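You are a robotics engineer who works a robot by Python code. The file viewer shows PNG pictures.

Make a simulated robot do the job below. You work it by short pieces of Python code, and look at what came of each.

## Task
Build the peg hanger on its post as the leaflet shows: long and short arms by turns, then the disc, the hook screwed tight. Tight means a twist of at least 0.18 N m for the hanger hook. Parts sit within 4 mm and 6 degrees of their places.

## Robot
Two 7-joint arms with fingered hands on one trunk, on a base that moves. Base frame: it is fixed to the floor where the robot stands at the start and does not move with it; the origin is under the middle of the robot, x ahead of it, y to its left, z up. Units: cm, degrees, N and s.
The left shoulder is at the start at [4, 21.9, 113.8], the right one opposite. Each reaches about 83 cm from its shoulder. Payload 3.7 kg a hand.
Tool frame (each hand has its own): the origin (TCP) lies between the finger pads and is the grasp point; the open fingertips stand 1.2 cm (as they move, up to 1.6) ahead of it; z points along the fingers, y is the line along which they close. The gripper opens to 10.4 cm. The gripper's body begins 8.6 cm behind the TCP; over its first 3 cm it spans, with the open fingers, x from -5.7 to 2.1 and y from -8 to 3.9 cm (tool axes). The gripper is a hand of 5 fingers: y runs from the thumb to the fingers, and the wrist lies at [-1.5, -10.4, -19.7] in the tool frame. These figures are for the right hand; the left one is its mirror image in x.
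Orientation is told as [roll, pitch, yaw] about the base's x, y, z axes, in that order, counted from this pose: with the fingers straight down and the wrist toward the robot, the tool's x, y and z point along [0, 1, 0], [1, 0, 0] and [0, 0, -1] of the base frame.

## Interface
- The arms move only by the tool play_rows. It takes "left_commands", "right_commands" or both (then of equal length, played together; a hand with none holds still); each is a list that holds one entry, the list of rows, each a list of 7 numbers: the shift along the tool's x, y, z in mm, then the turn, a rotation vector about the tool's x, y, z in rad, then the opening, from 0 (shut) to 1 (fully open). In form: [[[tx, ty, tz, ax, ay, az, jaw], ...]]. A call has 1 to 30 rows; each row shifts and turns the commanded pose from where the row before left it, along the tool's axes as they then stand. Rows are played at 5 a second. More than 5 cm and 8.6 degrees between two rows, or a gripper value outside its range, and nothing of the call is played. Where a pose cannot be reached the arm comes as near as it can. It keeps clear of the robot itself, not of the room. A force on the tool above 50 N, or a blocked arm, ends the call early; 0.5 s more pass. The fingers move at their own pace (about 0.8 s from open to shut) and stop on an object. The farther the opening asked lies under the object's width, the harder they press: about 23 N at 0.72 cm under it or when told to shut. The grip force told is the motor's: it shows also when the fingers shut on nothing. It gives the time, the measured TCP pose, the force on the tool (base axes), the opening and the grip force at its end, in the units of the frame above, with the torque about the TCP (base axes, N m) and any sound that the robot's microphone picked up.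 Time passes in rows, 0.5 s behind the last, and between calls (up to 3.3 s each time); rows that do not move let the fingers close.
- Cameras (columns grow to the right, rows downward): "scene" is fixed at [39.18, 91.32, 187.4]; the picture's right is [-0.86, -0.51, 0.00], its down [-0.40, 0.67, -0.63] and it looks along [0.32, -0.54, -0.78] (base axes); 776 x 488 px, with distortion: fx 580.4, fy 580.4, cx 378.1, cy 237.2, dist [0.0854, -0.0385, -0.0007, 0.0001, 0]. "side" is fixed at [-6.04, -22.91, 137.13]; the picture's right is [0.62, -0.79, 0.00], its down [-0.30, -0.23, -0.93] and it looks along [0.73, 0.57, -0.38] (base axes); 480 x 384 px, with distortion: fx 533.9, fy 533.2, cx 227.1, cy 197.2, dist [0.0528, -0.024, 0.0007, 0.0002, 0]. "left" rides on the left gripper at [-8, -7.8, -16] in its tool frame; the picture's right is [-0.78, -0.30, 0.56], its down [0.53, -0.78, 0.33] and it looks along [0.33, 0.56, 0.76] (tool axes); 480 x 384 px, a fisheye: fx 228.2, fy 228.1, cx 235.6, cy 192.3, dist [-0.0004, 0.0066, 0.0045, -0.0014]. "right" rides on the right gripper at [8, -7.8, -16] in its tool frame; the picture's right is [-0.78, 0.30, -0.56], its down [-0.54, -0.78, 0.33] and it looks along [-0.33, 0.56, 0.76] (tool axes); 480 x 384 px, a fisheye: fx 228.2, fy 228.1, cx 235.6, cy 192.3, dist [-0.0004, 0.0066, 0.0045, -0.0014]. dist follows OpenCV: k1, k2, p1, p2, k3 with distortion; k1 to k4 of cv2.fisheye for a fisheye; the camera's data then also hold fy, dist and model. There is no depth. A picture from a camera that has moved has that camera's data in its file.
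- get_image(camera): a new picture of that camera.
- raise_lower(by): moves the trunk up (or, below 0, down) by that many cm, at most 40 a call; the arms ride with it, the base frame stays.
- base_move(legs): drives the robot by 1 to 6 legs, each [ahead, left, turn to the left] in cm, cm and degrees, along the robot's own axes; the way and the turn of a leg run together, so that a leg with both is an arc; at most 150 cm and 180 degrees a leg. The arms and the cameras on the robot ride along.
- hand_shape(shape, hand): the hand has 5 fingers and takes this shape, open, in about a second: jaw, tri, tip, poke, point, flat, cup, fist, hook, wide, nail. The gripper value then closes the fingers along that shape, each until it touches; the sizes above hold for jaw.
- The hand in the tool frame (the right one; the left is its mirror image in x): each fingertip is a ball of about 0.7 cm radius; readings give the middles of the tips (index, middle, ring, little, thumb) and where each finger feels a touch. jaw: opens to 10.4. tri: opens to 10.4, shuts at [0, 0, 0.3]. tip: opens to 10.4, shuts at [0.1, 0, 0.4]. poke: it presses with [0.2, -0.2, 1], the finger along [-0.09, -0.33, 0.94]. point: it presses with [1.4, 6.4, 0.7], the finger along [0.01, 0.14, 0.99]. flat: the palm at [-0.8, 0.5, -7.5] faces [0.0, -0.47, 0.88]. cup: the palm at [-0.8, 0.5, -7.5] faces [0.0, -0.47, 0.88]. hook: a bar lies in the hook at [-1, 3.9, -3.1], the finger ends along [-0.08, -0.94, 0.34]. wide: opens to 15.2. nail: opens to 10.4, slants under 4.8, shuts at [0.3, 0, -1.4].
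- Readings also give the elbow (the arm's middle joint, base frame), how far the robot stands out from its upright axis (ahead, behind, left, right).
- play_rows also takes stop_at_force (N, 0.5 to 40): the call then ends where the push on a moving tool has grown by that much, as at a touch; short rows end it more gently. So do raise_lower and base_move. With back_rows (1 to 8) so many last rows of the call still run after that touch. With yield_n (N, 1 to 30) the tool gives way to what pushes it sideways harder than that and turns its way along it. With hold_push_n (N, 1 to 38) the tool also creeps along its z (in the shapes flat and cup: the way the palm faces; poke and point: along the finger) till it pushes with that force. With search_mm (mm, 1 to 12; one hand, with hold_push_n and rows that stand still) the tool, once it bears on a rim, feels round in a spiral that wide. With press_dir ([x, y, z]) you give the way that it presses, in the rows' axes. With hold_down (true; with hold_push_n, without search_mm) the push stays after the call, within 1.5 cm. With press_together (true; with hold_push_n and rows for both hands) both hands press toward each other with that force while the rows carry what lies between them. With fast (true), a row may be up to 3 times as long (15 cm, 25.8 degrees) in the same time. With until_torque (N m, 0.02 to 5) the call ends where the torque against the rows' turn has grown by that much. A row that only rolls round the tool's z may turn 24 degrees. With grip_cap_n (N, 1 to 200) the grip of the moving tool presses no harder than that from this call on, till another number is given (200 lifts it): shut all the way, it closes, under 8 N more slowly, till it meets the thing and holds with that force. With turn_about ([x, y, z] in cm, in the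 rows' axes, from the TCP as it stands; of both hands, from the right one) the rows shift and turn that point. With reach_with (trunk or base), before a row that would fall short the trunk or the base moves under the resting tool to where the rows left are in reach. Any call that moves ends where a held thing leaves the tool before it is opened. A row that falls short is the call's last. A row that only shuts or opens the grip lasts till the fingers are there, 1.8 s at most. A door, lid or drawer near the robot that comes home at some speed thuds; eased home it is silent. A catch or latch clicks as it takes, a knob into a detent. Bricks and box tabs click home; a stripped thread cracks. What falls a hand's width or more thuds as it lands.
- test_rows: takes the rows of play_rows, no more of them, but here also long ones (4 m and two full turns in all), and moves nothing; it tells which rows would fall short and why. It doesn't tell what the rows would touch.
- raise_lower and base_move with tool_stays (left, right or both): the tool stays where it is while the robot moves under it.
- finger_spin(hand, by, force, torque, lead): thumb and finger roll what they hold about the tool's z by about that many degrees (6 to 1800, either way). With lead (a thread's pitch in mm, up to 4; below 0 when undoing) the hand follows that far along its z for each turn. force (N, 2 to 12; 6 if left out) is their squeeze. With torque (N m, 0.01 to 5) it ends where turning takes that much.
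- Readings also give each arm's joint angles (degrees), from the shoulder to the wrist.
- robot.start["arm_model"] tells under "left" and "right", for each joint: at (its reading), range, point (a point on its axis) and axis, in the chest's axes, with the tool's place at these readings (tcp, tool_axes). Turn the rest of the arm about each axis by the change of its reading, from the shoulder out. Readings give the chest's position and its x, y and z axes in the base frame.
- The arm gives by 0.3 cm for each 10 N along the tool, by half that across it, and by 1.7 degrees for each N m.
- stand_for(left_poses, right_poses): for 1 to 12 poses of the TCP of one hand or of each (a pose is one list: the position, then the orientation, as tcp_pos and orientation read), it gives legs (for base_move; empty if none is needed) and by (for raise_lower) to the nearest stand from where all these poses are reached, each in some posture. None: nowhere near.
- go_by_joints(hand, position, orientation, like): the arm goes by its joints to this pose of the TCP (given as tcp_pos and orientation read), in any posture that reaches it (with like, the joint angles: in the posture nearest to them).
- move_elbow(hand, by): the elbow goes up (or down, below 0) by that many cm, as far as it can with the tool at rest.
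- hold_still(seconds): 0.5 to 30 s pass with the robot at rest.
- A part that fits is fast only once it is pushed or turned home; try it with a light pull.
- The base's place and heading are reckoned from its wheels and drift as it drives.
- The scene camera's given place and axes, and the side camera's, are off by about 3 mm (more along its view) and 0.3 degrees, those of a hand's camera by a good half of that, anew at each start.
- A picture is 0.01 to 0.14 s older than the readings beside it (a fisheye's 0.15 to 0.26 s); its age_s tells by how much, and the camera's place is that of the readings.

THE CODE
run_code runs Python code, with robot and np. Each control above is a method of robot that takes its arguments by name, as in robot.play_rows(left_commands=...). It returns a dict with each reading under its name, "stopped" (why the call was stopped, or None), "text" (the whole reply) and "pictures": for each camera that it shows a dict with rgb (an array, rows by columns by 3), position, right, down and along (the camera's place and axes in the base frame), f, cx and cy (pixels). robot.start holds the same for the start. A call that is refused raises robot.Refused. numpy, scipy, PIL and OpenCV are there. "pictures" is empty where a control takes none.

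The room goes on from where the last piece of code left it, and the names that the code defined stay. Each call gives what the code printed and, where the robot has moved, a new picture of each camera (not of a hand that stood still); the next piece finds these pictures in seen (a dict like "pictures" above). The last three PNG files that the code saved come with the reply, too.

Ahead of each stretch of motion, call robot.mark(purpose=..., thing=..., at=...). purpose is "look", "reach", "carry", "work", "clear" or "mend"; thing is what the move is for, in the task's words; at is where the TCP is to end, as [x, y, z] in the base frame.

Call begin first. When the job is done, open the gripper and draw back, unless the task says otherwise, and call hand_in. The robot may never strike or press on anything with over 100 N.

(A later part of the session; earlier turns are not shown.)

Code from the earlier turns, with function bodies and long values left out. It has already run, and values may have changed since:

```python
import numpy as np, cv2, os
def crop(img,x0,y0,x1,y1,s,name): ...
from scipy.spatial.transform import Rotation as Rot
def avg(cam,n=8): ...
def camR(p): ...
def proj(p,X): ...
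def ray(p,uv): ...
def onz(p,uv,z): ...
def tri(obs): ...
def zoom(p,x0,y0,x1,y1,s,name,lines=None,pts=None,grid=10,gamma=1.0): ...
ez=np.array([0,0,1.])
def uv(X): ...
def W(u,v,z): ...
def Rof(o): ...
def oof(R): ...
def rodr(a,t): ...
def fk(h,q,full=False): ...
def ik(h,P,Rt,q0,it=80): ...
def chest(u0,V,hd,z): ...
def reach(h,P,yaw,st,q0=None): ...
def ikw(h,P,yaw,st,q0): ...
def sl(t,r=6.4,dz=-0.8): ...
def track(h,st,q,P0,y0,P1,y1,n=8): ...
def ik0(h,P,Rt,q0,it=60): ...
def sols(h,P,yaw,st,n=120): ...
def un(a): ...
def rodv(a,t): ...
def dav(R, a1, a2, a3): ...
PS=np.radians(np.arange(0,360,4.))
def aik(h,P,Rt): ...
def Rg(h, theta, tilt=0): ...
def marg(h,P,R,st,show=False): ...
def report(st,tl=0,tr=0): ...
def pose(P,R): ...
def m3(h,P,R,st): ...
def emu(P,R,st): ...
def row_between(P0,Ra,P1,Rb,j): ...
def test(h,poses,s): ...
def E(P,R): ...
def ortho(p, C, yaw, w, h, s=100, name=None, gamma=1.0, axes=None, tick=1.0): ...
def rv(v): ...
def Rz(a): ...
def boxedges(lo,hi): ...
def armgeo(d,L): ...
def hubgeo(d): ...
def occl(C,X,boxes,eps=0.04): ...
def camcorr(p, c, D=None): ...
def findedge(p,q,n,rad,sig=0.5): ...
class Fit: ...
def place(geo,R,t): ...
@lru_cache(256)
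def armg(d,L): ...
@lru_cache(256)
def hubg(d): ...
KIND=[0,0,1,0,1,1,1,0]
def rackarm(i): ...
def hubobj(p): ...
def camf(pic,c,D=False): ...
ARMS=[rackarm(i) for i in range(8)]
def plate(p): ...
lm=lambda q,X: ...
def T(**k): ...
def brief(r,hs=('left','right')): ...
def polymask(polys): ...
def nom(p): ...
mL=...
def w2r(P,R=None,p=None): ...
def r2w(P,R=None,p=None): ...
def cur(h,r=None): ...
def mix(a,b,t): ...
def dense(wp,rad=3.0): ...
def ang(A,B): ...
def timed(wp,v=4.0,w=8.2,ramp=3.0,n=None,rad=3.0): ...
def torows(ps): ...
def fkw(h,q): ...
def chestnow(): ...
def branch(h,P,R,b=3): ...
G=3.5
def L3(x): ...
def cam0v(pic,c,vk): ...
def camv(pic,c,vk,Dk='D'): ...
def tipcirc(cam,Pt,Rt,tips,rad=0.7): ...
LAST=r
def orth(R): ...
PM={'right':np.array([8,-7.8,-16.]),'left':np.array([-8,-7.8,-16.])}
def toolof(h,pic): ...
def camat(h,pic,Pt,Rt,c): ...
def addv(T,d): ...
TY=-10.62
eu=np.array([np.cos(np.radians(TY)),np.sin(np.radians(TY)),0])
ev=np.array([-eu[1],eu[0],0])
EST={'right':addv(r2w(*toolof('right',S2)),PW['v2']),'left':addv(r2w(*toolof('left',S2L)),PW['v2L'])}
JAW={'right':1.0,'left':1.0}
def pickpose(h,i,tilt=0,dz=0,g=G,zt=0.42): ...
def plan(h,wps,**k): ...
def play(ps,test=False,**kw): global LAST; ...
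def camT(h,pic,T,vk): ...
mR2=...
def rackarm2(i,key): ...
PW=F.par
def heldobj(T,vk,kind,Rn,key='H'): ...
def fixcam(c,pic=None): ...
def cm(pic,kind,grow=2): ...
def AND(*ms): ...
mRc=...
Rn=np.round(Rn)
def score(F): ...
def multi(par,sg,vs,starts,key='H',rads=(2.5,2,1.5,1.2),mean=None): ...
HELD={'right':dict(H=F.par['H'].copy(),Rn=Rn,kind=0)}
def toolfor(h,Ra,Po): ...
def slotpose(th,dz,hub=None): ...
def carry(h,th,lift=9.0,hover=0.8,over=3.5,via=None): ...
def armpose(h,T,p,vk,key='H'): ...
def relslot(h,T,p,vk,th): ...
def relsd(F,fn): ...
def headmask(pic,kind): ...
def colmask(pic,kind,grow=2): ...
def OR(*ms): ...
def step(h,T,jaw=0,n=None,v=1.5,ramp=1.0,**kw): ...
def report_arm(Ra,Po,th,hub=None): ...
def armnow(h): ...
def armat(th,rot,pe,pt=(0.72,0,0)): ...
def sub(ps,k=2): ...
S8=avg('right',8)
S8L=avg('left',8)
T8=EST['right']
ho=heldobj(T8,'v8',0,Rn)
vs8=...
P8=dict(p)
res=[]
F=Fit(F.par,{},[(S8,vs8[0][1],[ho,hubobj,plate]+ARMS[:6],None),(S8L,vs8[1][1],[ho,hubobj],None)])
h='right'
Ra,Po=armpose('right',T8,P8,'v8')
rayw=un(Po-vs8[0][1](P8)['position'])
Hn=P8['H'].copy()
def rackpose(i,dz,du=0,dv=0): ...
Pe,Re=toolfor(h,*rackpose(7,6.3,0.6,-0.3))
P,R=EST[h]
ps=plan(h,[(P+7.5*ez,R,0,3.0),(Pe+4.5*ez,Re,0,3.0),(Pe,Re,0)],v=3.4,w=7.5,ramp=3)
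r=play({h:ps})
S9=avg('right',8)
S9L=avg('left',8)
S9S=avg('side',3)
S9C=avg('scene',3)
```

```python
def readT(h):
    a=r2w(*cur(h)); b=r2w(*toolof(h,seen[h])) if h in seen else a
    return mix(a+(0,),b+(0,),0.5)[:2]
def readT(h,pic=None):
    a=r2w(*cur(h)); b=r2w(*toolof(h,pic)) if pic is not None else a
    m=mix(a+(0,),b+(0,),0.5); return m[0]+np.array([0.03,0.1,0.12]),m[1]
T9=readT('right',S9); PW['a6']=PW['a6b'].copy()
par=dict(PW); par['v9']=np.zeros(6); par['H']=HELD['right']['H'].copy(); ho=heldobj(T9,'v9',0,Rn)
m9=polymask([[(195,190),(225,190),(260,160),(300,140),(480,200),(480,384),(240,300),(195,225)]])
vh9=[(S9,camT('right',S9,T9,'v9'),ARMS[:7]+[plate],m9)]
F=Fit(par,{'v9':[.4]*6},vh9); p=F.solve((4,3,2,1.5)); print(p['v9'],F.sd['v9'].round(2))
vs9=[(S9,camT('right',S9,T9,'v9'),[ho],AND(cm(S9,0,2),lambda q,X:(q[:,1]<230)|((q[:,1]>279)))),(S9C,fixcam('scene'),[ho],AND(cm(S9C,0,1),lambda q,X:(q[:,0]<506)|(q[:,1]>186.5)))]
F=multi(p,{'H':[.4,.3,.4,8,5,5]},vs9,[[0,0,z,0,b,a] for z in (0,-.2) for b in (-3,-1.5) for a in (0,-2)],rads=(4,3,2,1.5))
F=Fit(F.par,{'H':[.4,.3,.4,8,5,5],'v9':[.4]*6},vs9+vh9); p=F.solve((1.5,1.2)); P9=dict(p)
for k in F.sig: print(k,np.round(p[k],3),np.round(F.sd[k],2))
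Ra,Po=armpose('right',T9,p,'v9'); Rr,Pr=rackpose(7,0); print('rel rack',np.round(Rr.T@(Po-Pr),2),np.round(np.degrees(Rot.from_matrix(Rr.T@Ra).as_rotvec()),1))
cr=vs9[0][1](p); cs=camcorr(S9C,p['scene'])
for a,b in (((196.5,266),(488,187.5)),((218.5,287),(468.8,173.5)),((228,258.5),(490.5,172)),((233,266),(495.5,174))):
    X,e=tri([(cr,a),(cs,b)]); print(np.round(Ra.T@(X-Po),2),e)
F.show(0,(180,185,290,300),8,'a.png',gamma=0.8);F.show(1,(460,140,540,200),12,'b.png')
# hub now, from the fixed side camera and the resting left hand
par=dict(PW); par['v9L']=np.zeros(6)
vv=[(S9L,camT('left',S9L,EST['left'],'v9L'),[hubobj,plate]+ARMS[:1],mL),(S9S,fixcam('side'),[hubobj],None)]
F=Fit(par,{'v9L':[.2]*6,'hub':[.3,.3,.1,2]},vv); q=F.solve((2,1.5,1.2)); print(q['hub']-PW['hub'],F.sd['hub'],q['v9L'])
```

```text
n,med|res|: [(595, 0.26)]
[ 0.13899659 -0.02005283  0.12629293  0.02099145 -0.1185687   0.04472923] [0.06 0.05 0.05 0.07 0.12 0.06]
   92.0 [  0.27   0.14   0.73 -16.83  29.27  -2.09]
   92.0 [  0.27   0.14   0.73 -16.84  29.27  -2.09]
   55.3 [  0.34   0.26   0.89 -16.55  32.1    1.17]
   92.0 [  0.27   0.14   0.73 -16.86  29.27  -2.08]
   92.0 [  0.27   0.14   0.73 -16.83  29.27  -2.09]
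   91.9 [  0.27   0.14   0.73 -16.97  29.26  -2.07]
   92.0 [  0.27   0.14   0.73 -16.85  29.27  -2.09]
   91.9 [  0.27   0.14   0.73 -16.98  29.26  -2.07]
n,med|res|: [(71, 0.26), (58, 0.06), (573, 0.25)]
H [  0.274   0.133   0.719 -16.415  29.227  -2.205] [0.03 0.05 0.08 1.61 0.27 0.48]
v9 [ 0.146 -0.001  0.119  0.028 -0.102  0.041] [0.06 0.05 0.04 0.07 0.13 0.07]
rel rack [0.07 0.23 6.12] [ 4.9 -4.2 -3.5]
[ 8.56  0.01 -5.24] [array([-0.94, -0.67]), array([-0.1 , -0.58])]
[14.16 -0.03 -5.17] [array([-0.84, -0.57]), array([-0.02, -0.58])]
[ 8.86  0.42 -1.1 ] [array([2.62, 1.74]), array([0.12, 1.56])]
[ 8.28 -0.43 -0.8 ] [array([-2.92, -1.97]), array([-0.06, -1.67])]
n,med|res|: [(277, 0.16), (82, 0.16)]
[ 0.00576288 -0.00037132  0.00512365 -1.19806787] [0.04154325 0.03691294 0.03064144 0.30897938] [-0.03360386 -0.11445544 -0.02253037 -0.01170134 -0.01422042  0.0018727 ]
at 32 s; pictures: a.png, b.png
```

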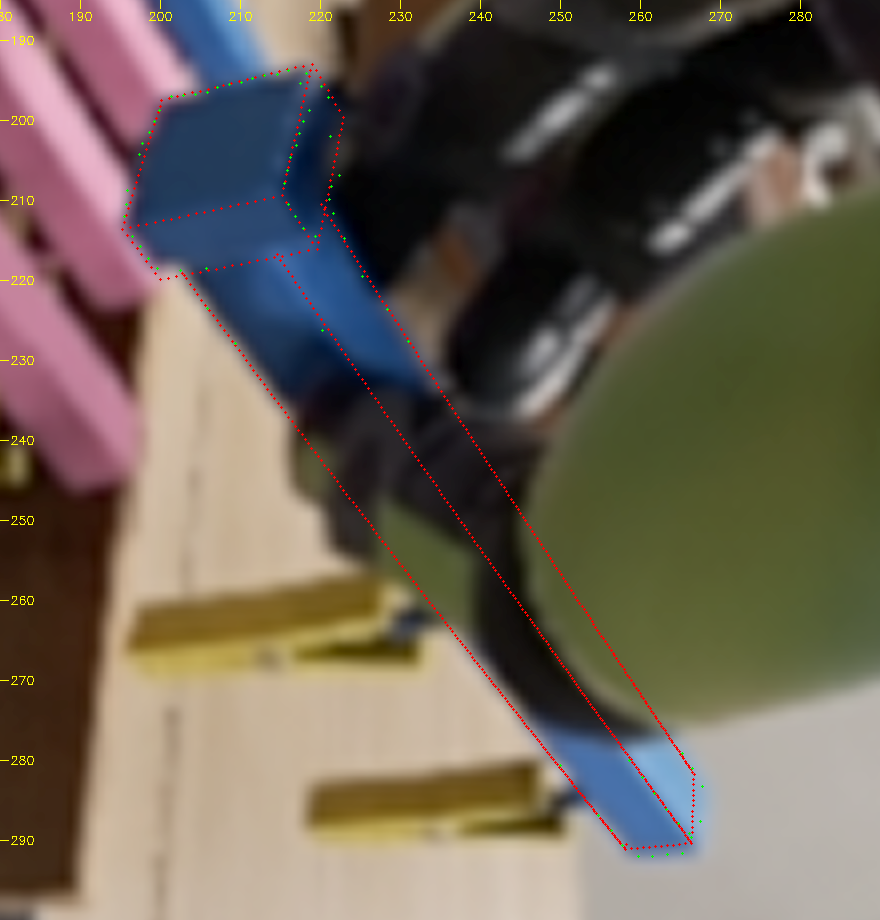

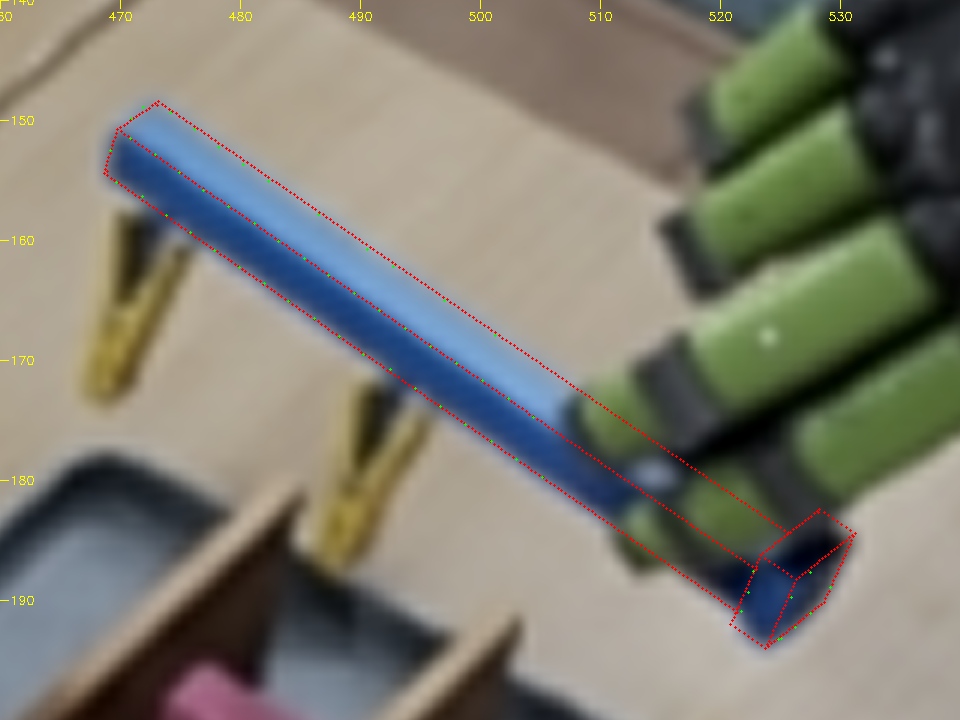

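```python
PW['hub']=PW['hub']+np.array([0,0,0,-1.2]); EST['left']=addv(EST['left'],q['v9L'])
EST[h]=addv(T9,P9['v9']); HELD[h]['H']=P9['H'].copy()
wp=[toolfor(h,*rackpose(7,3.5,0.15,-0.9))+(0,1.5),toolfor(h,*rackpose(7,0.05,0.15,-0.9))+(0,)]
ps=plan(h,wp,v=1.2,w=3,ramp=2); play({h:ps},test=True)
r=play({h:ps},stop_at_force=3); print(r['right_fingertips'],r.get('right_touch'))
S10=avg('right',6); S10C=avg('scene',3)
zoom(S10,140,120,320,330,5,'a.png',gamma=0.7); zoom(S10C,430,140,570,250,8,'b.png',gamma=0.8)
```

```text
8 rows; every row is in reach
stopped: stopped in row 6 (right hand): the held thing left the tool; the commanded pose is now the measured one t 34.7 base [18.68, 46.68, -11.0] chest [18.99, 46.67, 113.68]
right [58.15, -0.27, 95.28] [-30.1, -15.1, 85.3] F [0.3, -0.3, -0.5] M [-0.02, -0.02, 0.0] w 0.0 g 14.2 q [87.7, 80.4, -94.5, 81.9, 150.2, -66.9, -118.4]
  est-read [ 0.25  0.17 -1.48] [ 0.01 -0.17  0.09]
   ["right joints allow a turn about the tool's z of: [70.0, -100.0]", 'stopped in row 6 (right hand): the held thing left the tool; the commanded pose is now the measured one']
[[0.9, 0.69, 0.42], [-0.84, 0.14, 0.48], [-2.54, -0.64, -5.59], [-3.63, -0.75, -6.18], [0.23, -0.33, 0.3]] None
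at 35 s; pictures: scene, right, side, a.png, b.png
```

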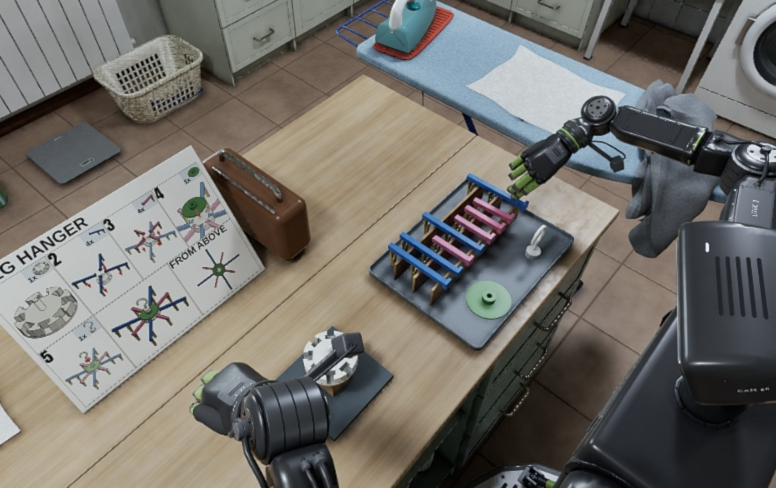

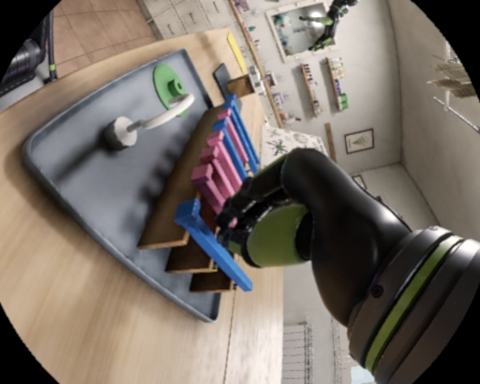

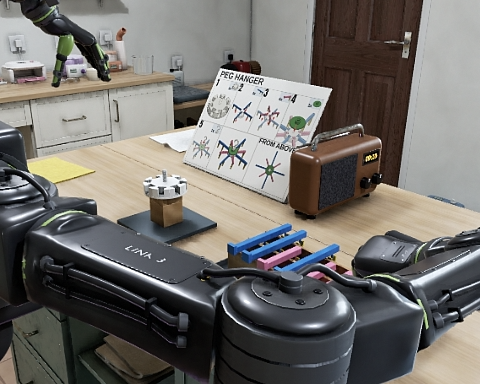

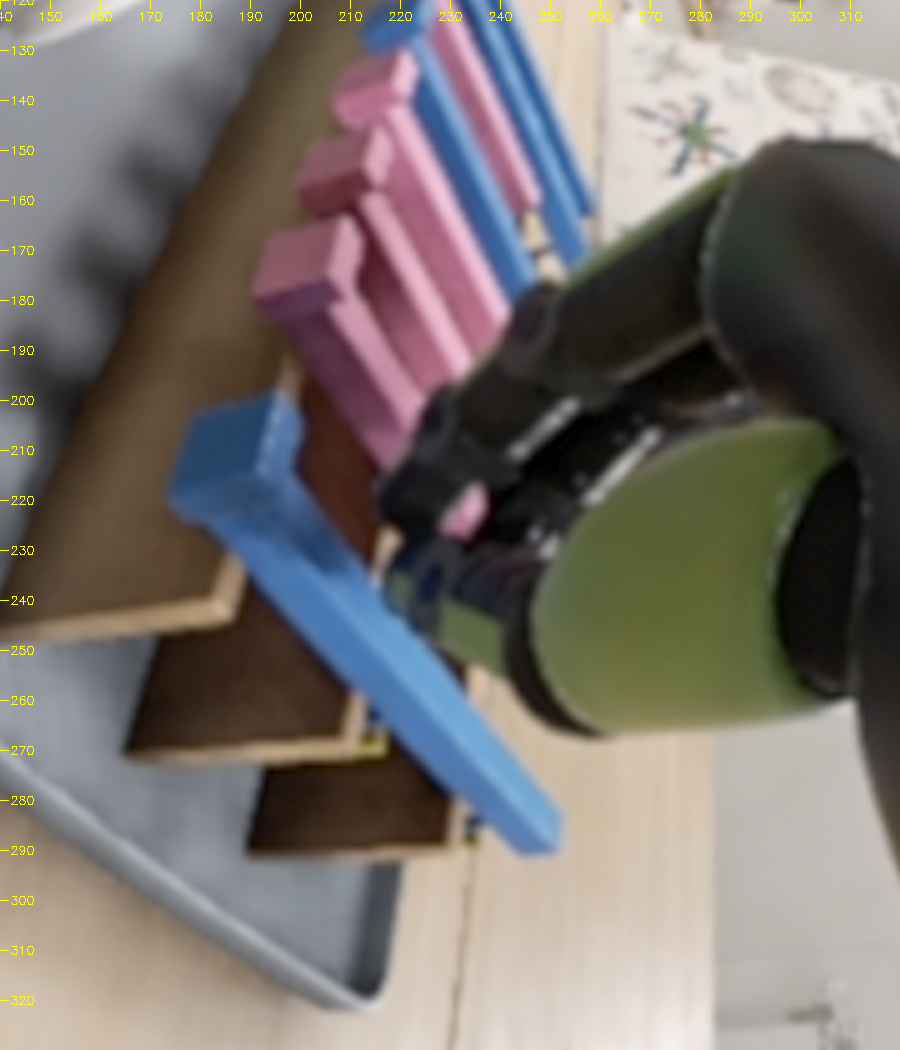

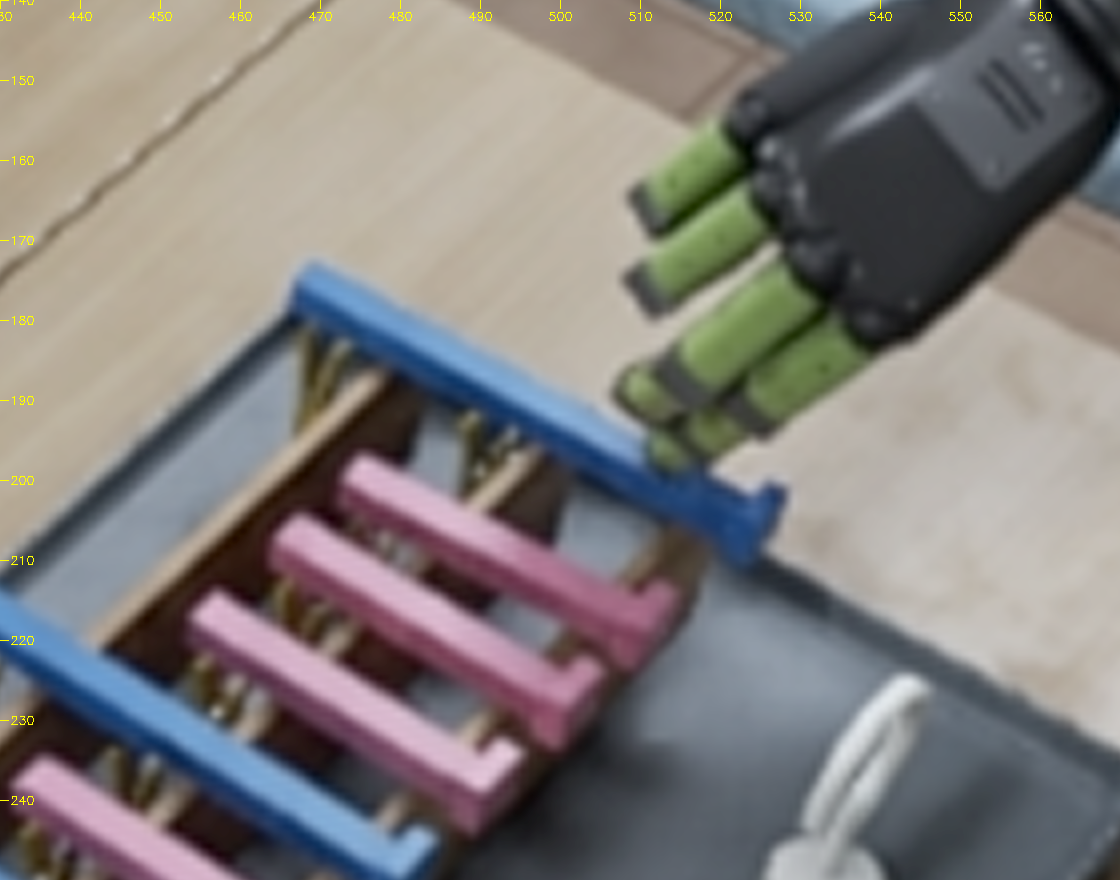

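```python
T10=readT('right',S10); JAW[h]=0.0
par=dict(PW); par['v10']=np.zeros(6); a7=np.r_[PW['a7'][:2],0]-1.0*ev-0.2*eu; par['a7']=np.array([a7[0],a7[1],TY])
m10=polymask([[(212,215),(225,195),(260,160),(300,140),(480,200),(480,384),(300,384),(310,265),(255,272),(214,245)]])
v10=[(S10,camT('right',S10,T10,'v10'),ARMS[:7]+[plate],m10)]
F=Fit(par,{'v10':[.4]*6},v10); p=F.solve((4,3,2,1.5)); print(p['v10'])
v10=[(S10,camT('right',S10,T10,'v10'),ARMS+[plate],m10),(S10C,fixcam('scene'),ARMS,polymask([[(505,175),(560,140),(560,180),(520,200),(508,202)]]))]
F=multi(p,{'a7':[.5,.5,4]},v10,[[0,y,a] for y in (0,-.4) for a in (0,2,-2)],key='a7',rads=(3,2,1.5))
F=Fit(F.par,{'a7':[.5,.5,4],'a6':[.2,.2,2],'v10':[.3]*6},v10); p=F.solve((1.5,1.2))
print(uv(np.r_[p['a7'][:2],0]),p['a7'],uv(np.r_[p['a6'][:2],0]),p['a6'],p['v10'])
F.show(0,(140,120,320,330),5,'a.png',gamma=0.8)
```

```text
n,med|res|: [(418, 0.29)]
[-0.0011991  -0.09347178  0.21214269  0.14717578 -0.01102641 -0.11854243]
   852.6 [54.83  1.12 -9.63]
   852.5 [54.83  1.12 -9.63]
   852.6 [54.83  1.12 -9.63]
   852.6 [54.83  1.12 -9.62]
   852.6 [54.83  1.12 -9.62]
   803.9 [ 54.88   1.3  -14.56]
n,med|res|: [(521, 0.22), (707, 0.08)]
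[53.66561448 11.30574604  0.        ] [54.82996659  1.22181597 -9.27900582] [53.91275334 16.46793072  0.        ] [56.02423421  6.25003168 -7.24348741] [ 0.14484665  0.15255453  0.12904596  0.12643266 -0.14303725 -0.07349098]
at 35 s; pictures: a.png
```

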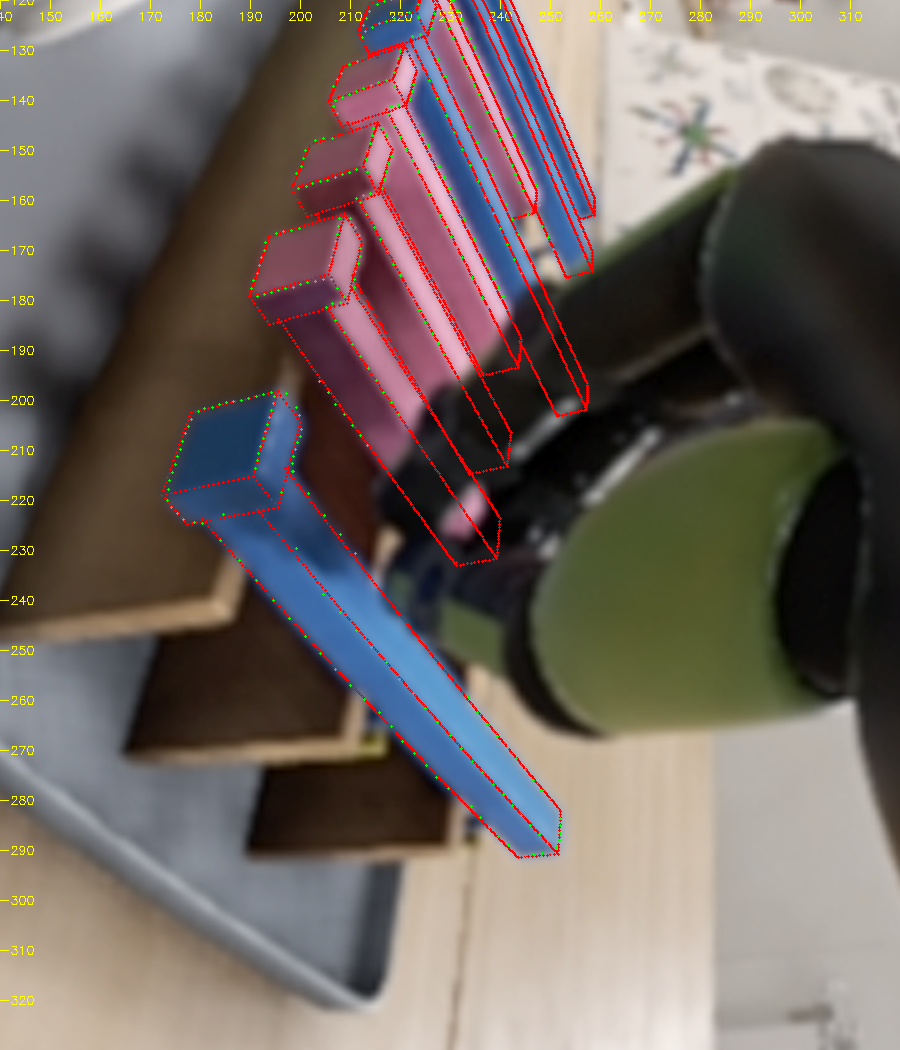

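```python
P10=dict(p); PW['a7']=p['a7'].copy(); PW['a6']=p['a6'].copy(); EST[h]=addv(T10,p['v10'])
def walls(p):
    u1,u2,u3,t,v0,v1=p['w']; E=[];B=[]
    for u in (u1,u2,u3):
        lo=np.array([u-t/2,v0,87.2]);hi=np.array([u+t/2,v1,p['rz'][0]]); E+=[e for e in boxedges(lo,hi) if max(e[0][2],e[1][2])>90]; B.append((np.eye(3),lo,hi))
    return place((np.array(E),B),Rz(TY),np.zeros(3))
par=dict(P10); par['w']=np.array([55.9,60.6,65.3,0.5,9.7,41.7]); par['v9']=P9['v9']
m_=lambda pic:(lambda q,X:~cm(pic,0,2)(q,X)&~cm(pic,1,2)(q,X))
F=Fit(par,{'w':[.3,.3,.3,.1,.3,.3]},[(S10,camT('right',S10,T10,'v10'),[walls],AND(m10,m_(S10))),(S9,camT('right',S9,T9,'v9'),[walls],AND(m9,m_(S9))),(S9C,fixcam('scene'),[walls],m_(S9C))]); q=F.solve((3,2,1.5)); print(q['w'],F.sd['w']); PW['w']=q['w']
F.show(0,(130,190,260,310),7,'a.png')
print([np.round(uv(np.r_[PW['a%d'%i][:2],0])[:2],2) for i in range(8)])
```

```text
n,med|res|: [(128, 0.42), (131, 0.5), (122, 0.16)]
[55.86673817 60.48492067 65.435537    0.57263902  9.75002631 41.76055632] [0.02185063 0.02852844 0.03150327 0.02250522 0.01603831 0.05174655]
[array([53.97, 39.  ]), array([53.95, 35.22]), array([53.97, 31.42]), array([53.95, 27.65]), array([53.96, 23.86]), array([53.94, 20.06]), array([53.91, 16.47]), array([53.67, 11.31])]
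at 35 s; pictures: a.png
```

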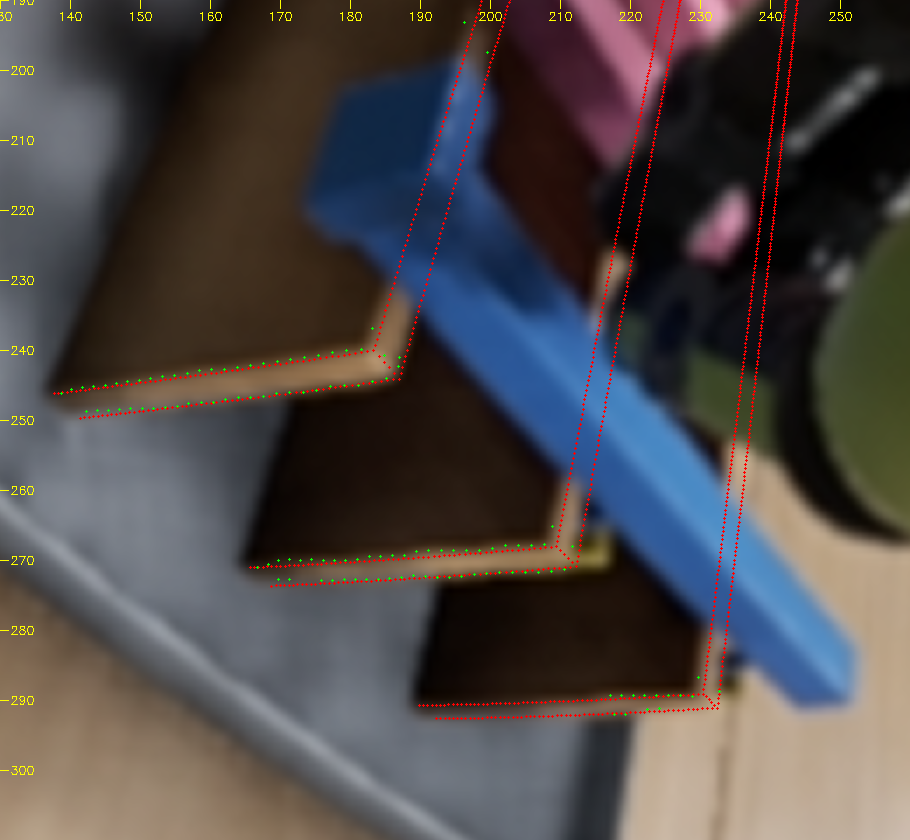

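```python
RN={'right':np.diag([-1.,1,-1]),'left':np.diag([1.,-1,-1])}
def armrack(i): a=PW['a%d'%i]; return Rz(a[2]),np.r_[a[:2],PW['rz'][0]]
def setpick(h,i,utcp=57.72,y=0.2,z=0.07,roll=5,pitch=0,yaw=0):
    g=utcp-armrack(i)[1]@eu; sg=1 if h=='right' else -1
    HELD[h]=dict(H=np.array([0,y,z,-sg*roll,pitch,yaw]),Rn=RN[h],kind=KIND[i]); Rr=RN[h]@rv(HELD[h]['H'][3:]); HELD[h]['H'][:3]-=Rr@np.array([g-G,0,0])
    return toolfor(h,*armrack(i))
Pk,Rk=setpick(h,7,yaw=-1.5); print(HELD[h],uv(Pk),oof(Rk),uv(EST[h][0]))
ps=plan(h,[(Pk+2.6*ez,Rk,0.25,0.6),(Pk,Rk,0.25)],v=1.0,w=7.5,ramp=1.5)
for x in ps: print(np.round(uv(x[0]),2),np.round(oof(x[1]),1),round(x[2],2))
play({h:ps},test=True)
robot.mark(purpose='mend',thing='long arm (first): grip it anew',at=L3(w2r(Pk)))
r=play({h:ps},stop_at_force=4); print(r['right_fingertips'],r.get('right_touch'))
S11=avg('right',6); S11C=avg('scene',3); T11=EST[h]
par=dict(PW); par['v11']=np.zeros(6)
v11=[(S11,camT('right',S11,T11,'v11'),ARMS+[plate],mR2)]
F=Fit(par,{'v11':[.3]*6},v11); p=F.solve((3,2.5,2,1.5)); print(p['v11'].round(2),F.sd['v11'].round(2))
F.show(0,(165,110,325,300),6,'a.png',gamma=0.7)
```

```text
{'H': array([ 0.55419567,  0.21449371,  0.07063285, -5.        ,  0.        , -1.5       ]), 'Rn': array([[-1.,  0.,  0.],
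       [ 0.,  1.,  0.],
       [ 0.,  0., -1.]]), 'kind': 0} [57.72900066 11.19553907 93.1008933 ] [-0.06565438 -4.99942712 82.224813  ] [57.44469025 11.39197406 95.55669044]
[57.44 11.39 95.56] [-30.2 -15.2  85.6] 0.0
[57.47 11.38 95.57] [-27.9 -14.5  85.1] 0.02
[57.53 11.33 95.6 ] [-21.  -12.4  84. ] 0.08
[57.59 11.29 95.63] [-14.1 -10.1  83.1] 0.13
[57.66 11.24 95.61] [-7.4 -7.7 82.5] 0.19
[57.72 11.2  95.31] [-0.7 -5.2 82.2] 0.24
[57.73 11.2  94.37] [-0.1 -5.  82.2] 0.25
[57.73 11.2  93.42] [-0.1 -5.  82.2] 0.25
[57.73 11.2  93.1 ] [-0.1 -5.  82.2] 0.25
8 rows; every row is in reach
stopped: None t 37.2 base [18.68, 46.68, -11.0] chest [19.07, 46.64, 113.61]
right [58.39, -0.46, 92.95] [0.1, -4.9, 82.0] F [0.4, -0.3, -0.8] M [0.02, 0.04, -0.02] w 2.47 g 0.0 q [93.9, 62.1, -100.5, 63.1, 136.7, -87.5, -95.4]
  est-read [0.23 0.3  0.15] [ 0.08 -0.18 -0.11]
   ["right joints allow a turn about the tool's z of: [250.0, -80.0]"]
[[0.9, 2.04, 0.4], [-0.95, 2.06, 0.31], [-2.54, -0.64, -5.59], [-3.63, -0.75, -6.18], [-0.07, -2.11, 0.34]] None
n,med|res|: [(472, 0.2)]
[-0.04 -0.08  0.   -0.17  0.11 -0.09] [0.03 0.04 0.05 0.08 0.13 0.05]
at 37 s; pictures: scene, right, side, a.png
```

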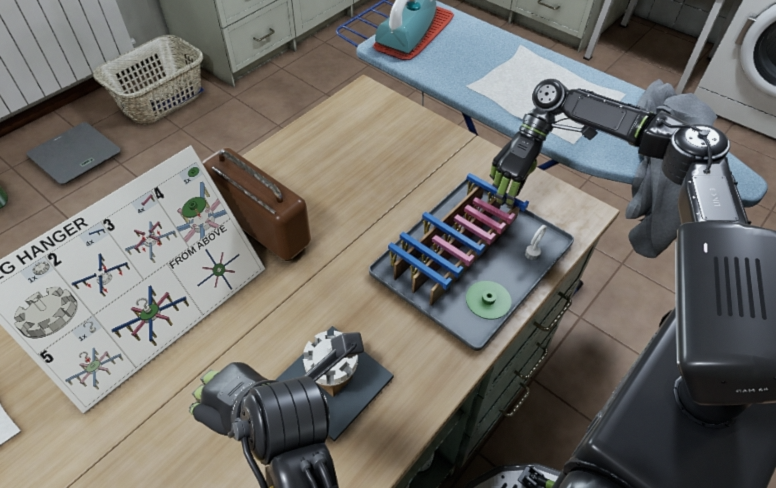

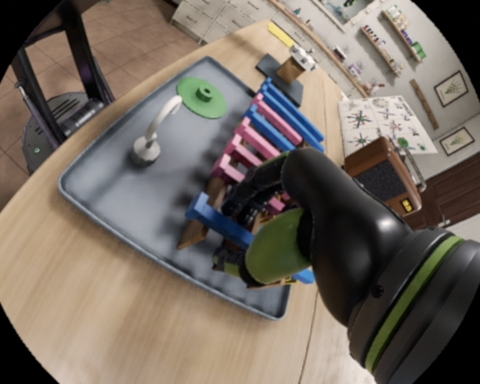

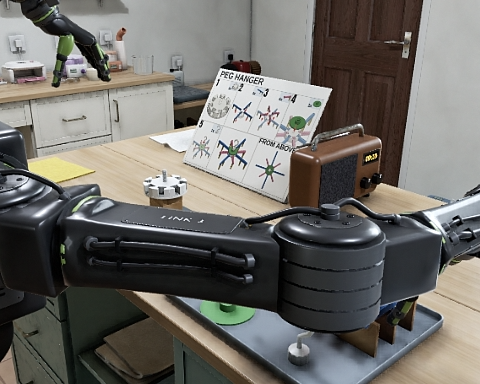

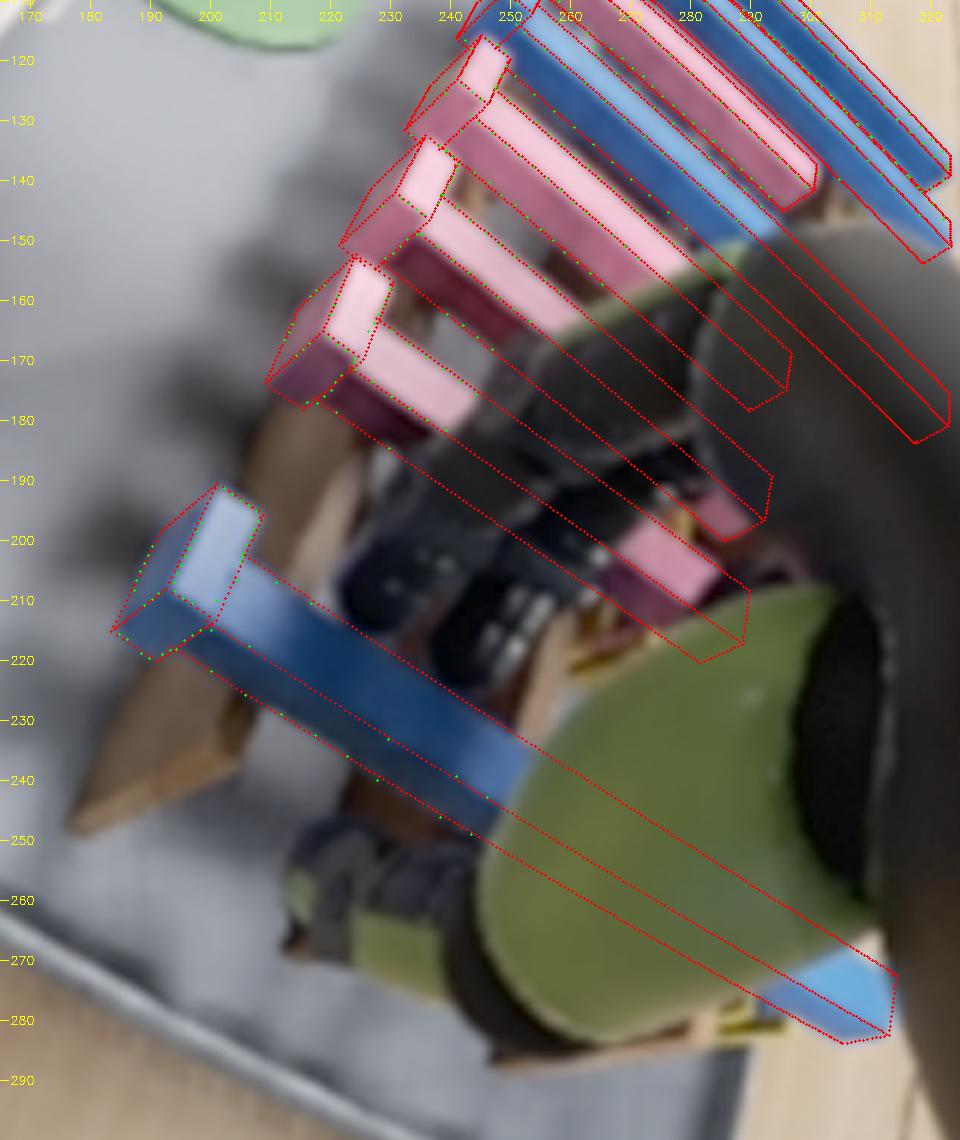

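```python
EST[h]=addv(T11,p['v11']); Pk,Rk=EST[h]
r=play({h:[(Pk,Rk,0.25),(Pk,Rk,0.0),(Pk,Rk,0.0)]}); print(r['right_fingertips'],r.get('right_touch'))
S12=avg('right',6); S12C=avg('scene',3); T12=EST[h]
par=dict(PW); par['v12']=np.zeros(6); par['H']=HELD[h]['H'].copy(); ho=heldobj(T12,'v12',0,RN[h])
vh=[(S12,camT('right',S12,T12,'v12'),ARMS[:7]+[plate],mRc)]
vs=[(S12,camT('right',S12,T12,'v12'),[ho],AND(OR(cm(S12,0,2),lambda q,X:q[:,0]<215),mRc)),(S12C,fixcam('scene'),[ho],AND(cm(S12C,0,1),lambda q,X:(q[:,0]<492)|(q[:,0]>517)))]
F=Fit(par,{'v12':[.3]*6},vh); p=F.solve((3,2,1.5))
F=multi(p,{'H':[.3,.3,.3,5,3,4]},vs,[[0,y,0,0,0,a] for a in (-2,0,2) for y in (0,.15)])
F=Fit(F.par,{'H':[.3,.3,.3,5,3,4],'v12':[.3]*6},vs+vh); p=F.solve((1.5,1.2)); P12=dict(p); print(p['H'].round(2),F.sd['H'].round(2),p['v12'].round(2))
Ra,Po=armpose(h,T12,p,'v12'); Rr,Pr=armrack(7); print('rel rack',np.round(Rr.T@(Po-Pr),2),np.round(np.degrees(Rot.from_matrix(Rr.T@Ra).as_rotvec()),1))
F.show(0,(175,180,325,300),7,'a.png',gamma=0.7)
PL,RL=w2r(W(67,79,105),Rg('left',TY)); Q,m=branch('left',PL,RL)
for k in range(0,40,4): print(np.degrees(PS[k]).round(),np.round(Q[k]),round(m[k]))
q0=np.array(LAST['left_joint angles']); q1=Q[20]
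for t in np.linspace(0,1,9):
    Pp,Rp,pts=fkw('left',q0+(q1-q0)*t); print(np.round(uv(Pp),1),np.round(uv(pts[5]),1),np.round(uv(pts[3]),1))
```

```text
stopped: None t 38.9 base [18.68, 46.68, -11.0] chest [19.07, 46.64, 113.61]
right [58.37, -0.46, 92.94] [0.2, -4.9, 82.0] F [-0.1, -0.8, 0.2] M [0.05, 0.01, 0.0] w 0.57 g 23.2 q [93.9, 62.1, -100.5, 63.1, 136.7, -87.6, -95.4]
  est-read [0.22 0.22 0.16] [-0.1  -0.16 -0.21]
   ["right joints allow a turn about the tool's z of: [250.0, -80.0]"]
[[0.79, 0.88, 0.41], [-0.64, 1.02, 0.25], [-2.58, -0.63, -6.24], [-3.62, -0.82, -6.68], [0.0, -1.08, 0.18]] [[0.78, 0.54, 0.37], [-0.56, 0.57, 0.35], None, None, [0.05, -0.73, 0.29]]
n,med|res|: [(423, 0.22)]
   32.7 [ 0.57  0.17 -0.33 -4.26 -0.75 -2.35]
   43.2 [ 0.53  0.34  0.02 -3.79  0.95 -1.17]
   50.1 [ 0.6   0.24 -0.23 -3.57  2.03 -0.01]
   47.5 [ 0.6   0.22 -0.27 -3.92  1.52  1.02]
   60.5 [ 0.57  0.19 -0.25 -4.4   0.75  1.93]
   56.7 [ 0.6   0.28 -0.33 -3.72  1.16  1.44]
n,med|res|: [(36, 0.18), (45, 0.13), (415, 0.22)]
[ 0.59  0.19 -0.28 -4.21  0.97  1.93] [0.04 0.07 0.11 2.76 0.48 0.36] [-0.04  0.02 -0.07  0.    0.06 -0.01]
rel rack [-0.1  -0.32  0.34] [0.6 1.  3.4]
0.0 [  81.   18.    3.   41.   45. -126.  -82.] -11
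16.0 [  81.   24.  -12.   41.   62. -121.  -78.] -6
32.0 [  83.   29.  -28.   41.   78. -116.  -76.] -1
48.0 [  87.   33.  -45.   41.   93. -110.  -75.] 5
64.0 [  92.   36.  -63.   41.  108. -104.  -76.] 11
80.0 [ 99.  38. -82.  41. 122. -99. -79.] 16
96.0 [ 105.   38. -101.   41.  137.  -94.  -83.] 21
112.0 [ 112.   36. -120.   41.  151.  -91.  -87.] 13
128.0 [ 117.   32. -138.   41.  166.  -89.  -93.] -2
144.0 [ 120.   28. -155.   41. -179.  -88.  -99.] -15
[ 52.2  84.7 116.8] [ 41.8  86.3 136.5] [ 17.1  99.5 127.6]
[ 51.2  92.3 114.8] [ 41.3  95.9 134.5] [ 15.  101.6 122.6]
[ 50.9  96.4 110.6] [ 41.8 103.3 129.8] [ 15.2 102.6 117.3]
[ 52.1  97.  105.5] [ 44.4 107.3 123.8] [ 17.7 102.6 112.6]
[ 54.7  94.6 101.4] [ 49.1 107.8 118.5] [ 21.9 101.6 109.3]
[58.1 90.3 99. ] [ 55.1 105.1 115.4] [ 27.2  99.6 108.2]
[61.5 85.4 98.7] [ 61.1 100.3 115.4] [ 32.6  96.6 109.4]
[ 64.6  81.2 100.7] [ 66.   94.6 118.6] [ 37.2  93.  112.8]
[ 67.3  78.4 105. ] [ 68.9  88.8 124.7] [ 40.3  88.7 117.9]
at 39 s; pictures: scene, right, side, a.png
```

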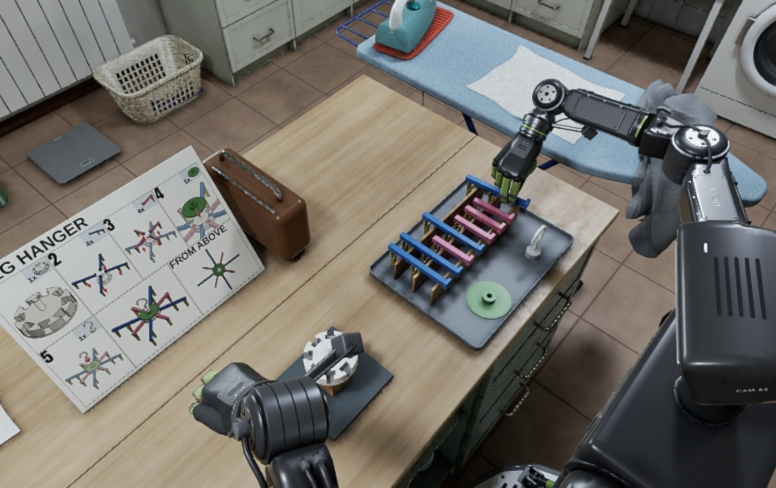

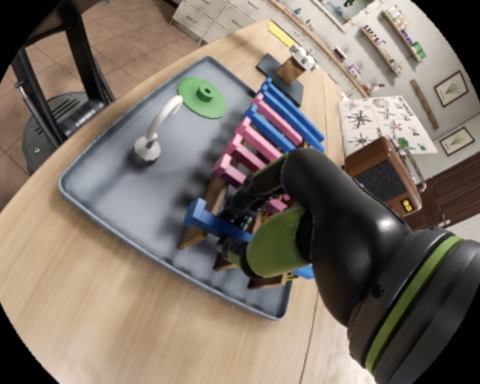

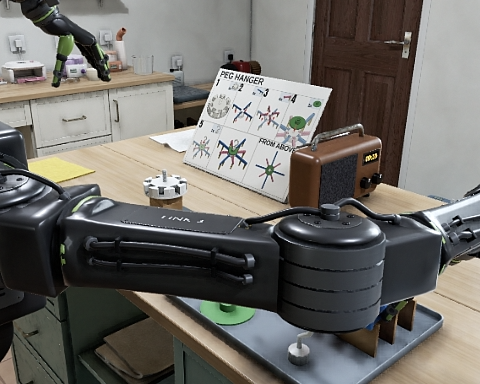

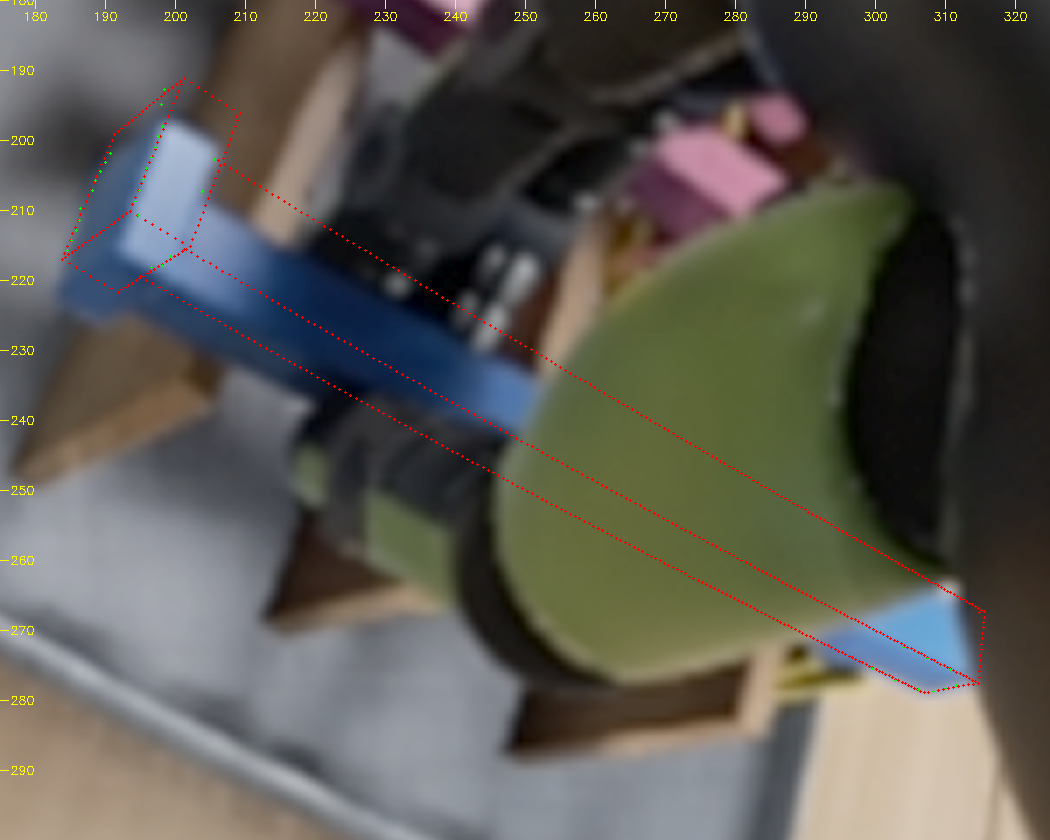

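```python
def touchy(h,r=None):
    t=(r or LAST)[h+'_touch']; return ((t[0][1]+t[1][1])/2+t[4][1])/2
p=dict(P12); p['H']=HELD[h]['H'].copy(); p['H'][1]=touchy(h); print(p['H'])
F=multi(p,{'H':[.3,.3,.3,5,3,4]},vs,[[0,y,0,0,0,a] for a in (2,4,6) for y in (0,-.1)],rads=(3,2,1.5,1.2))
F=Fit(F.par,{'H':[.3,.3,.3,5,3,4],'v12':[.3]*6},vs+vh); p=F.solve((1.5,1.2)); P12=dict(p); print(p['H'].round(2),F.sd['H'].round(2),p['v12'].round(2))
Ra,Po=armpose(h,T12,p,'v12'); Rr,Pr=armrack(7); print('rel rack',np.round(Rr.T@(Po-Pr),2),np.round(np.degrees(Rot.from_matrix(Rr.T@Ra).as_rotvec()),1))
F.show(0,(175,180,325,300),7,'a.png',gamma=0.7)
```

```text
[ 0.55419567 -0.0875      0.07063285 -5.          0.         -1.5       ]
   68.6 [ 0.47 -0.16  0.04 -6.44  0.8   1.98]
   69.3 [ 0.47 -0.18  0.05 -6.4   1.01  1.71]
   74.8 [ 0.47 -0.1  -0.07 -5.81 -0.18  3.47]
   68.6 [ 0.47 -0.16  0.04 -6.43  0.79  1.98]
   74.8 [ 0.47 -0.1  -0.07 -5.8  -0.18  3.47]
   74.8 [ 0.47 -0.1  -0.07 -5.81 -0.18  3.47]
n,med|res|: [(60, 0.26), (46, 0.15), (417, 0.22)]
[ 0.47 -0.09 -0.04 -6.09 -0.15  3.51] [0.04 0.05 0.1  1.73 0.41 0.25] [-0.06  0.   -0.05 -0.02  0.06 -0.02]
rel rack [ 0.03 -0.71  0.03] [-1.3 -0.2  4.9]
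at 39 s; pictures: a.png
```

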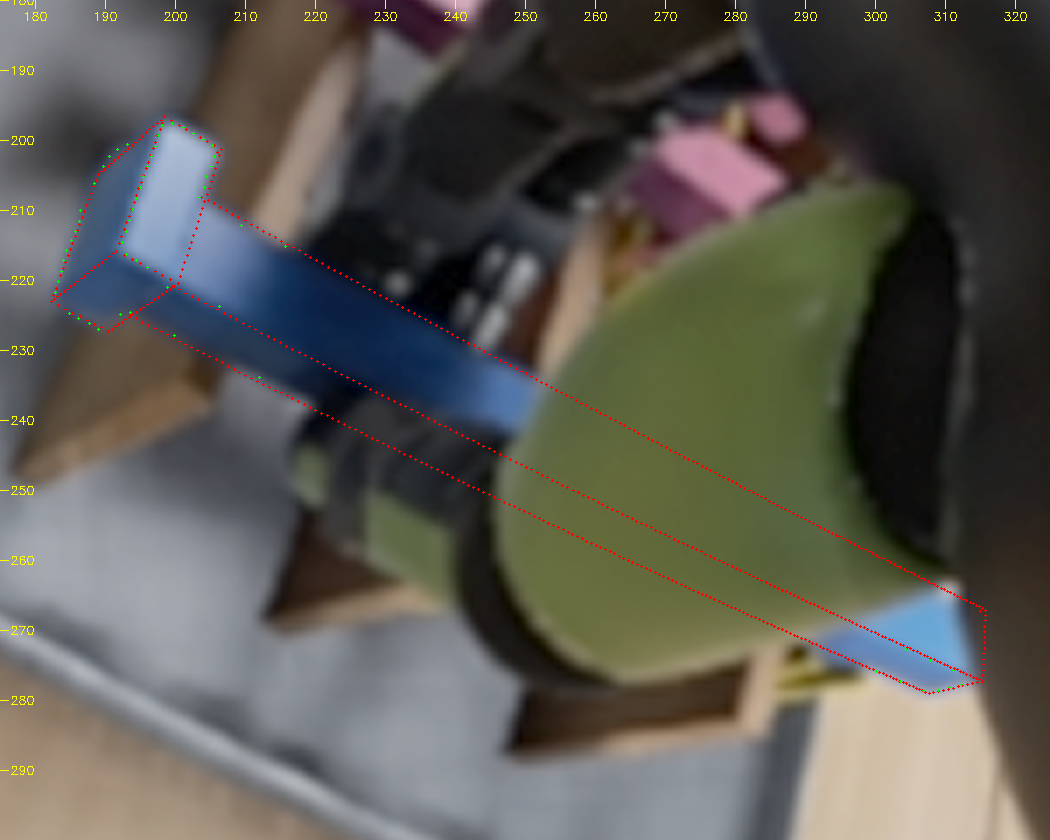

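```python
HELD[h]['H']=P12['H'].copy(); EST[h]=addv(T12,P12['v12'])
PL,RL=w2r(W(67,79,106),Rg('left',TY)); Q,m=branch('left',PL,RL)
robot.mark(purpose='reach',thing='long arms in the rack: left hand to its working posture, waiting by the hub',at=L3(PL))
r=robot.hand_shape(shape='tri',hand='left'); LAST=r
try:
    r=robot.go_by_joints(hand='left',position=L3(PL),orientation=L3(oof(RL)),like=L3(Q[20])); LAST=r; brief(r); print(r['left_fingertips'],r['right_fingertips'],r['right_touch'])
except robot.Refused as e: print('refused',e)
```

```text
stopped: None t 44.4 base [18.68, 46.68, -11.0] chest [19.24, 46.63, 113.77]
left [80.73, 64.74, 105.96] [-0.1, -0.1, -100.8] F [0.2, 0.4, -0.1] M [-0.04, -0.01, 0.02] w 10.21 g 0.1 q [97.8, 37.6, -76.6, 41.7, 118.2, -101.1, -77.0]
right [58.42, -0.47, 92.91] [0.2, -4.9, 82.0] F [-0.4, -0.5, 0.8] M [0.01, 0.01, -0.01] w 0.51 g 23.3 q [92.9, 62.4, -98.9, 63.4, 135.9, -87.8, -94.9]
[[-0.85, 5.83, 0.29], [0.89, 5.89, 0.38], [2.46, -0.75, -5.48], [3.62, -0.79, -6.1], [0.05, -6.03, 0.21]] [[0.83, 1.04, 0.36], [-0.91, 0.99, 0.43], [-2.55, -0.5, -6.53], [-3.7, -0.64, -7.0], [-0.12, -1.11, 0.27]] [[0.82, 0.51, 0.43], [-0.88, 0.5, 0.33], None, None, [-0.02, -0.73, 0.32]]
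at 44 s; pictures: scene, left, side
```

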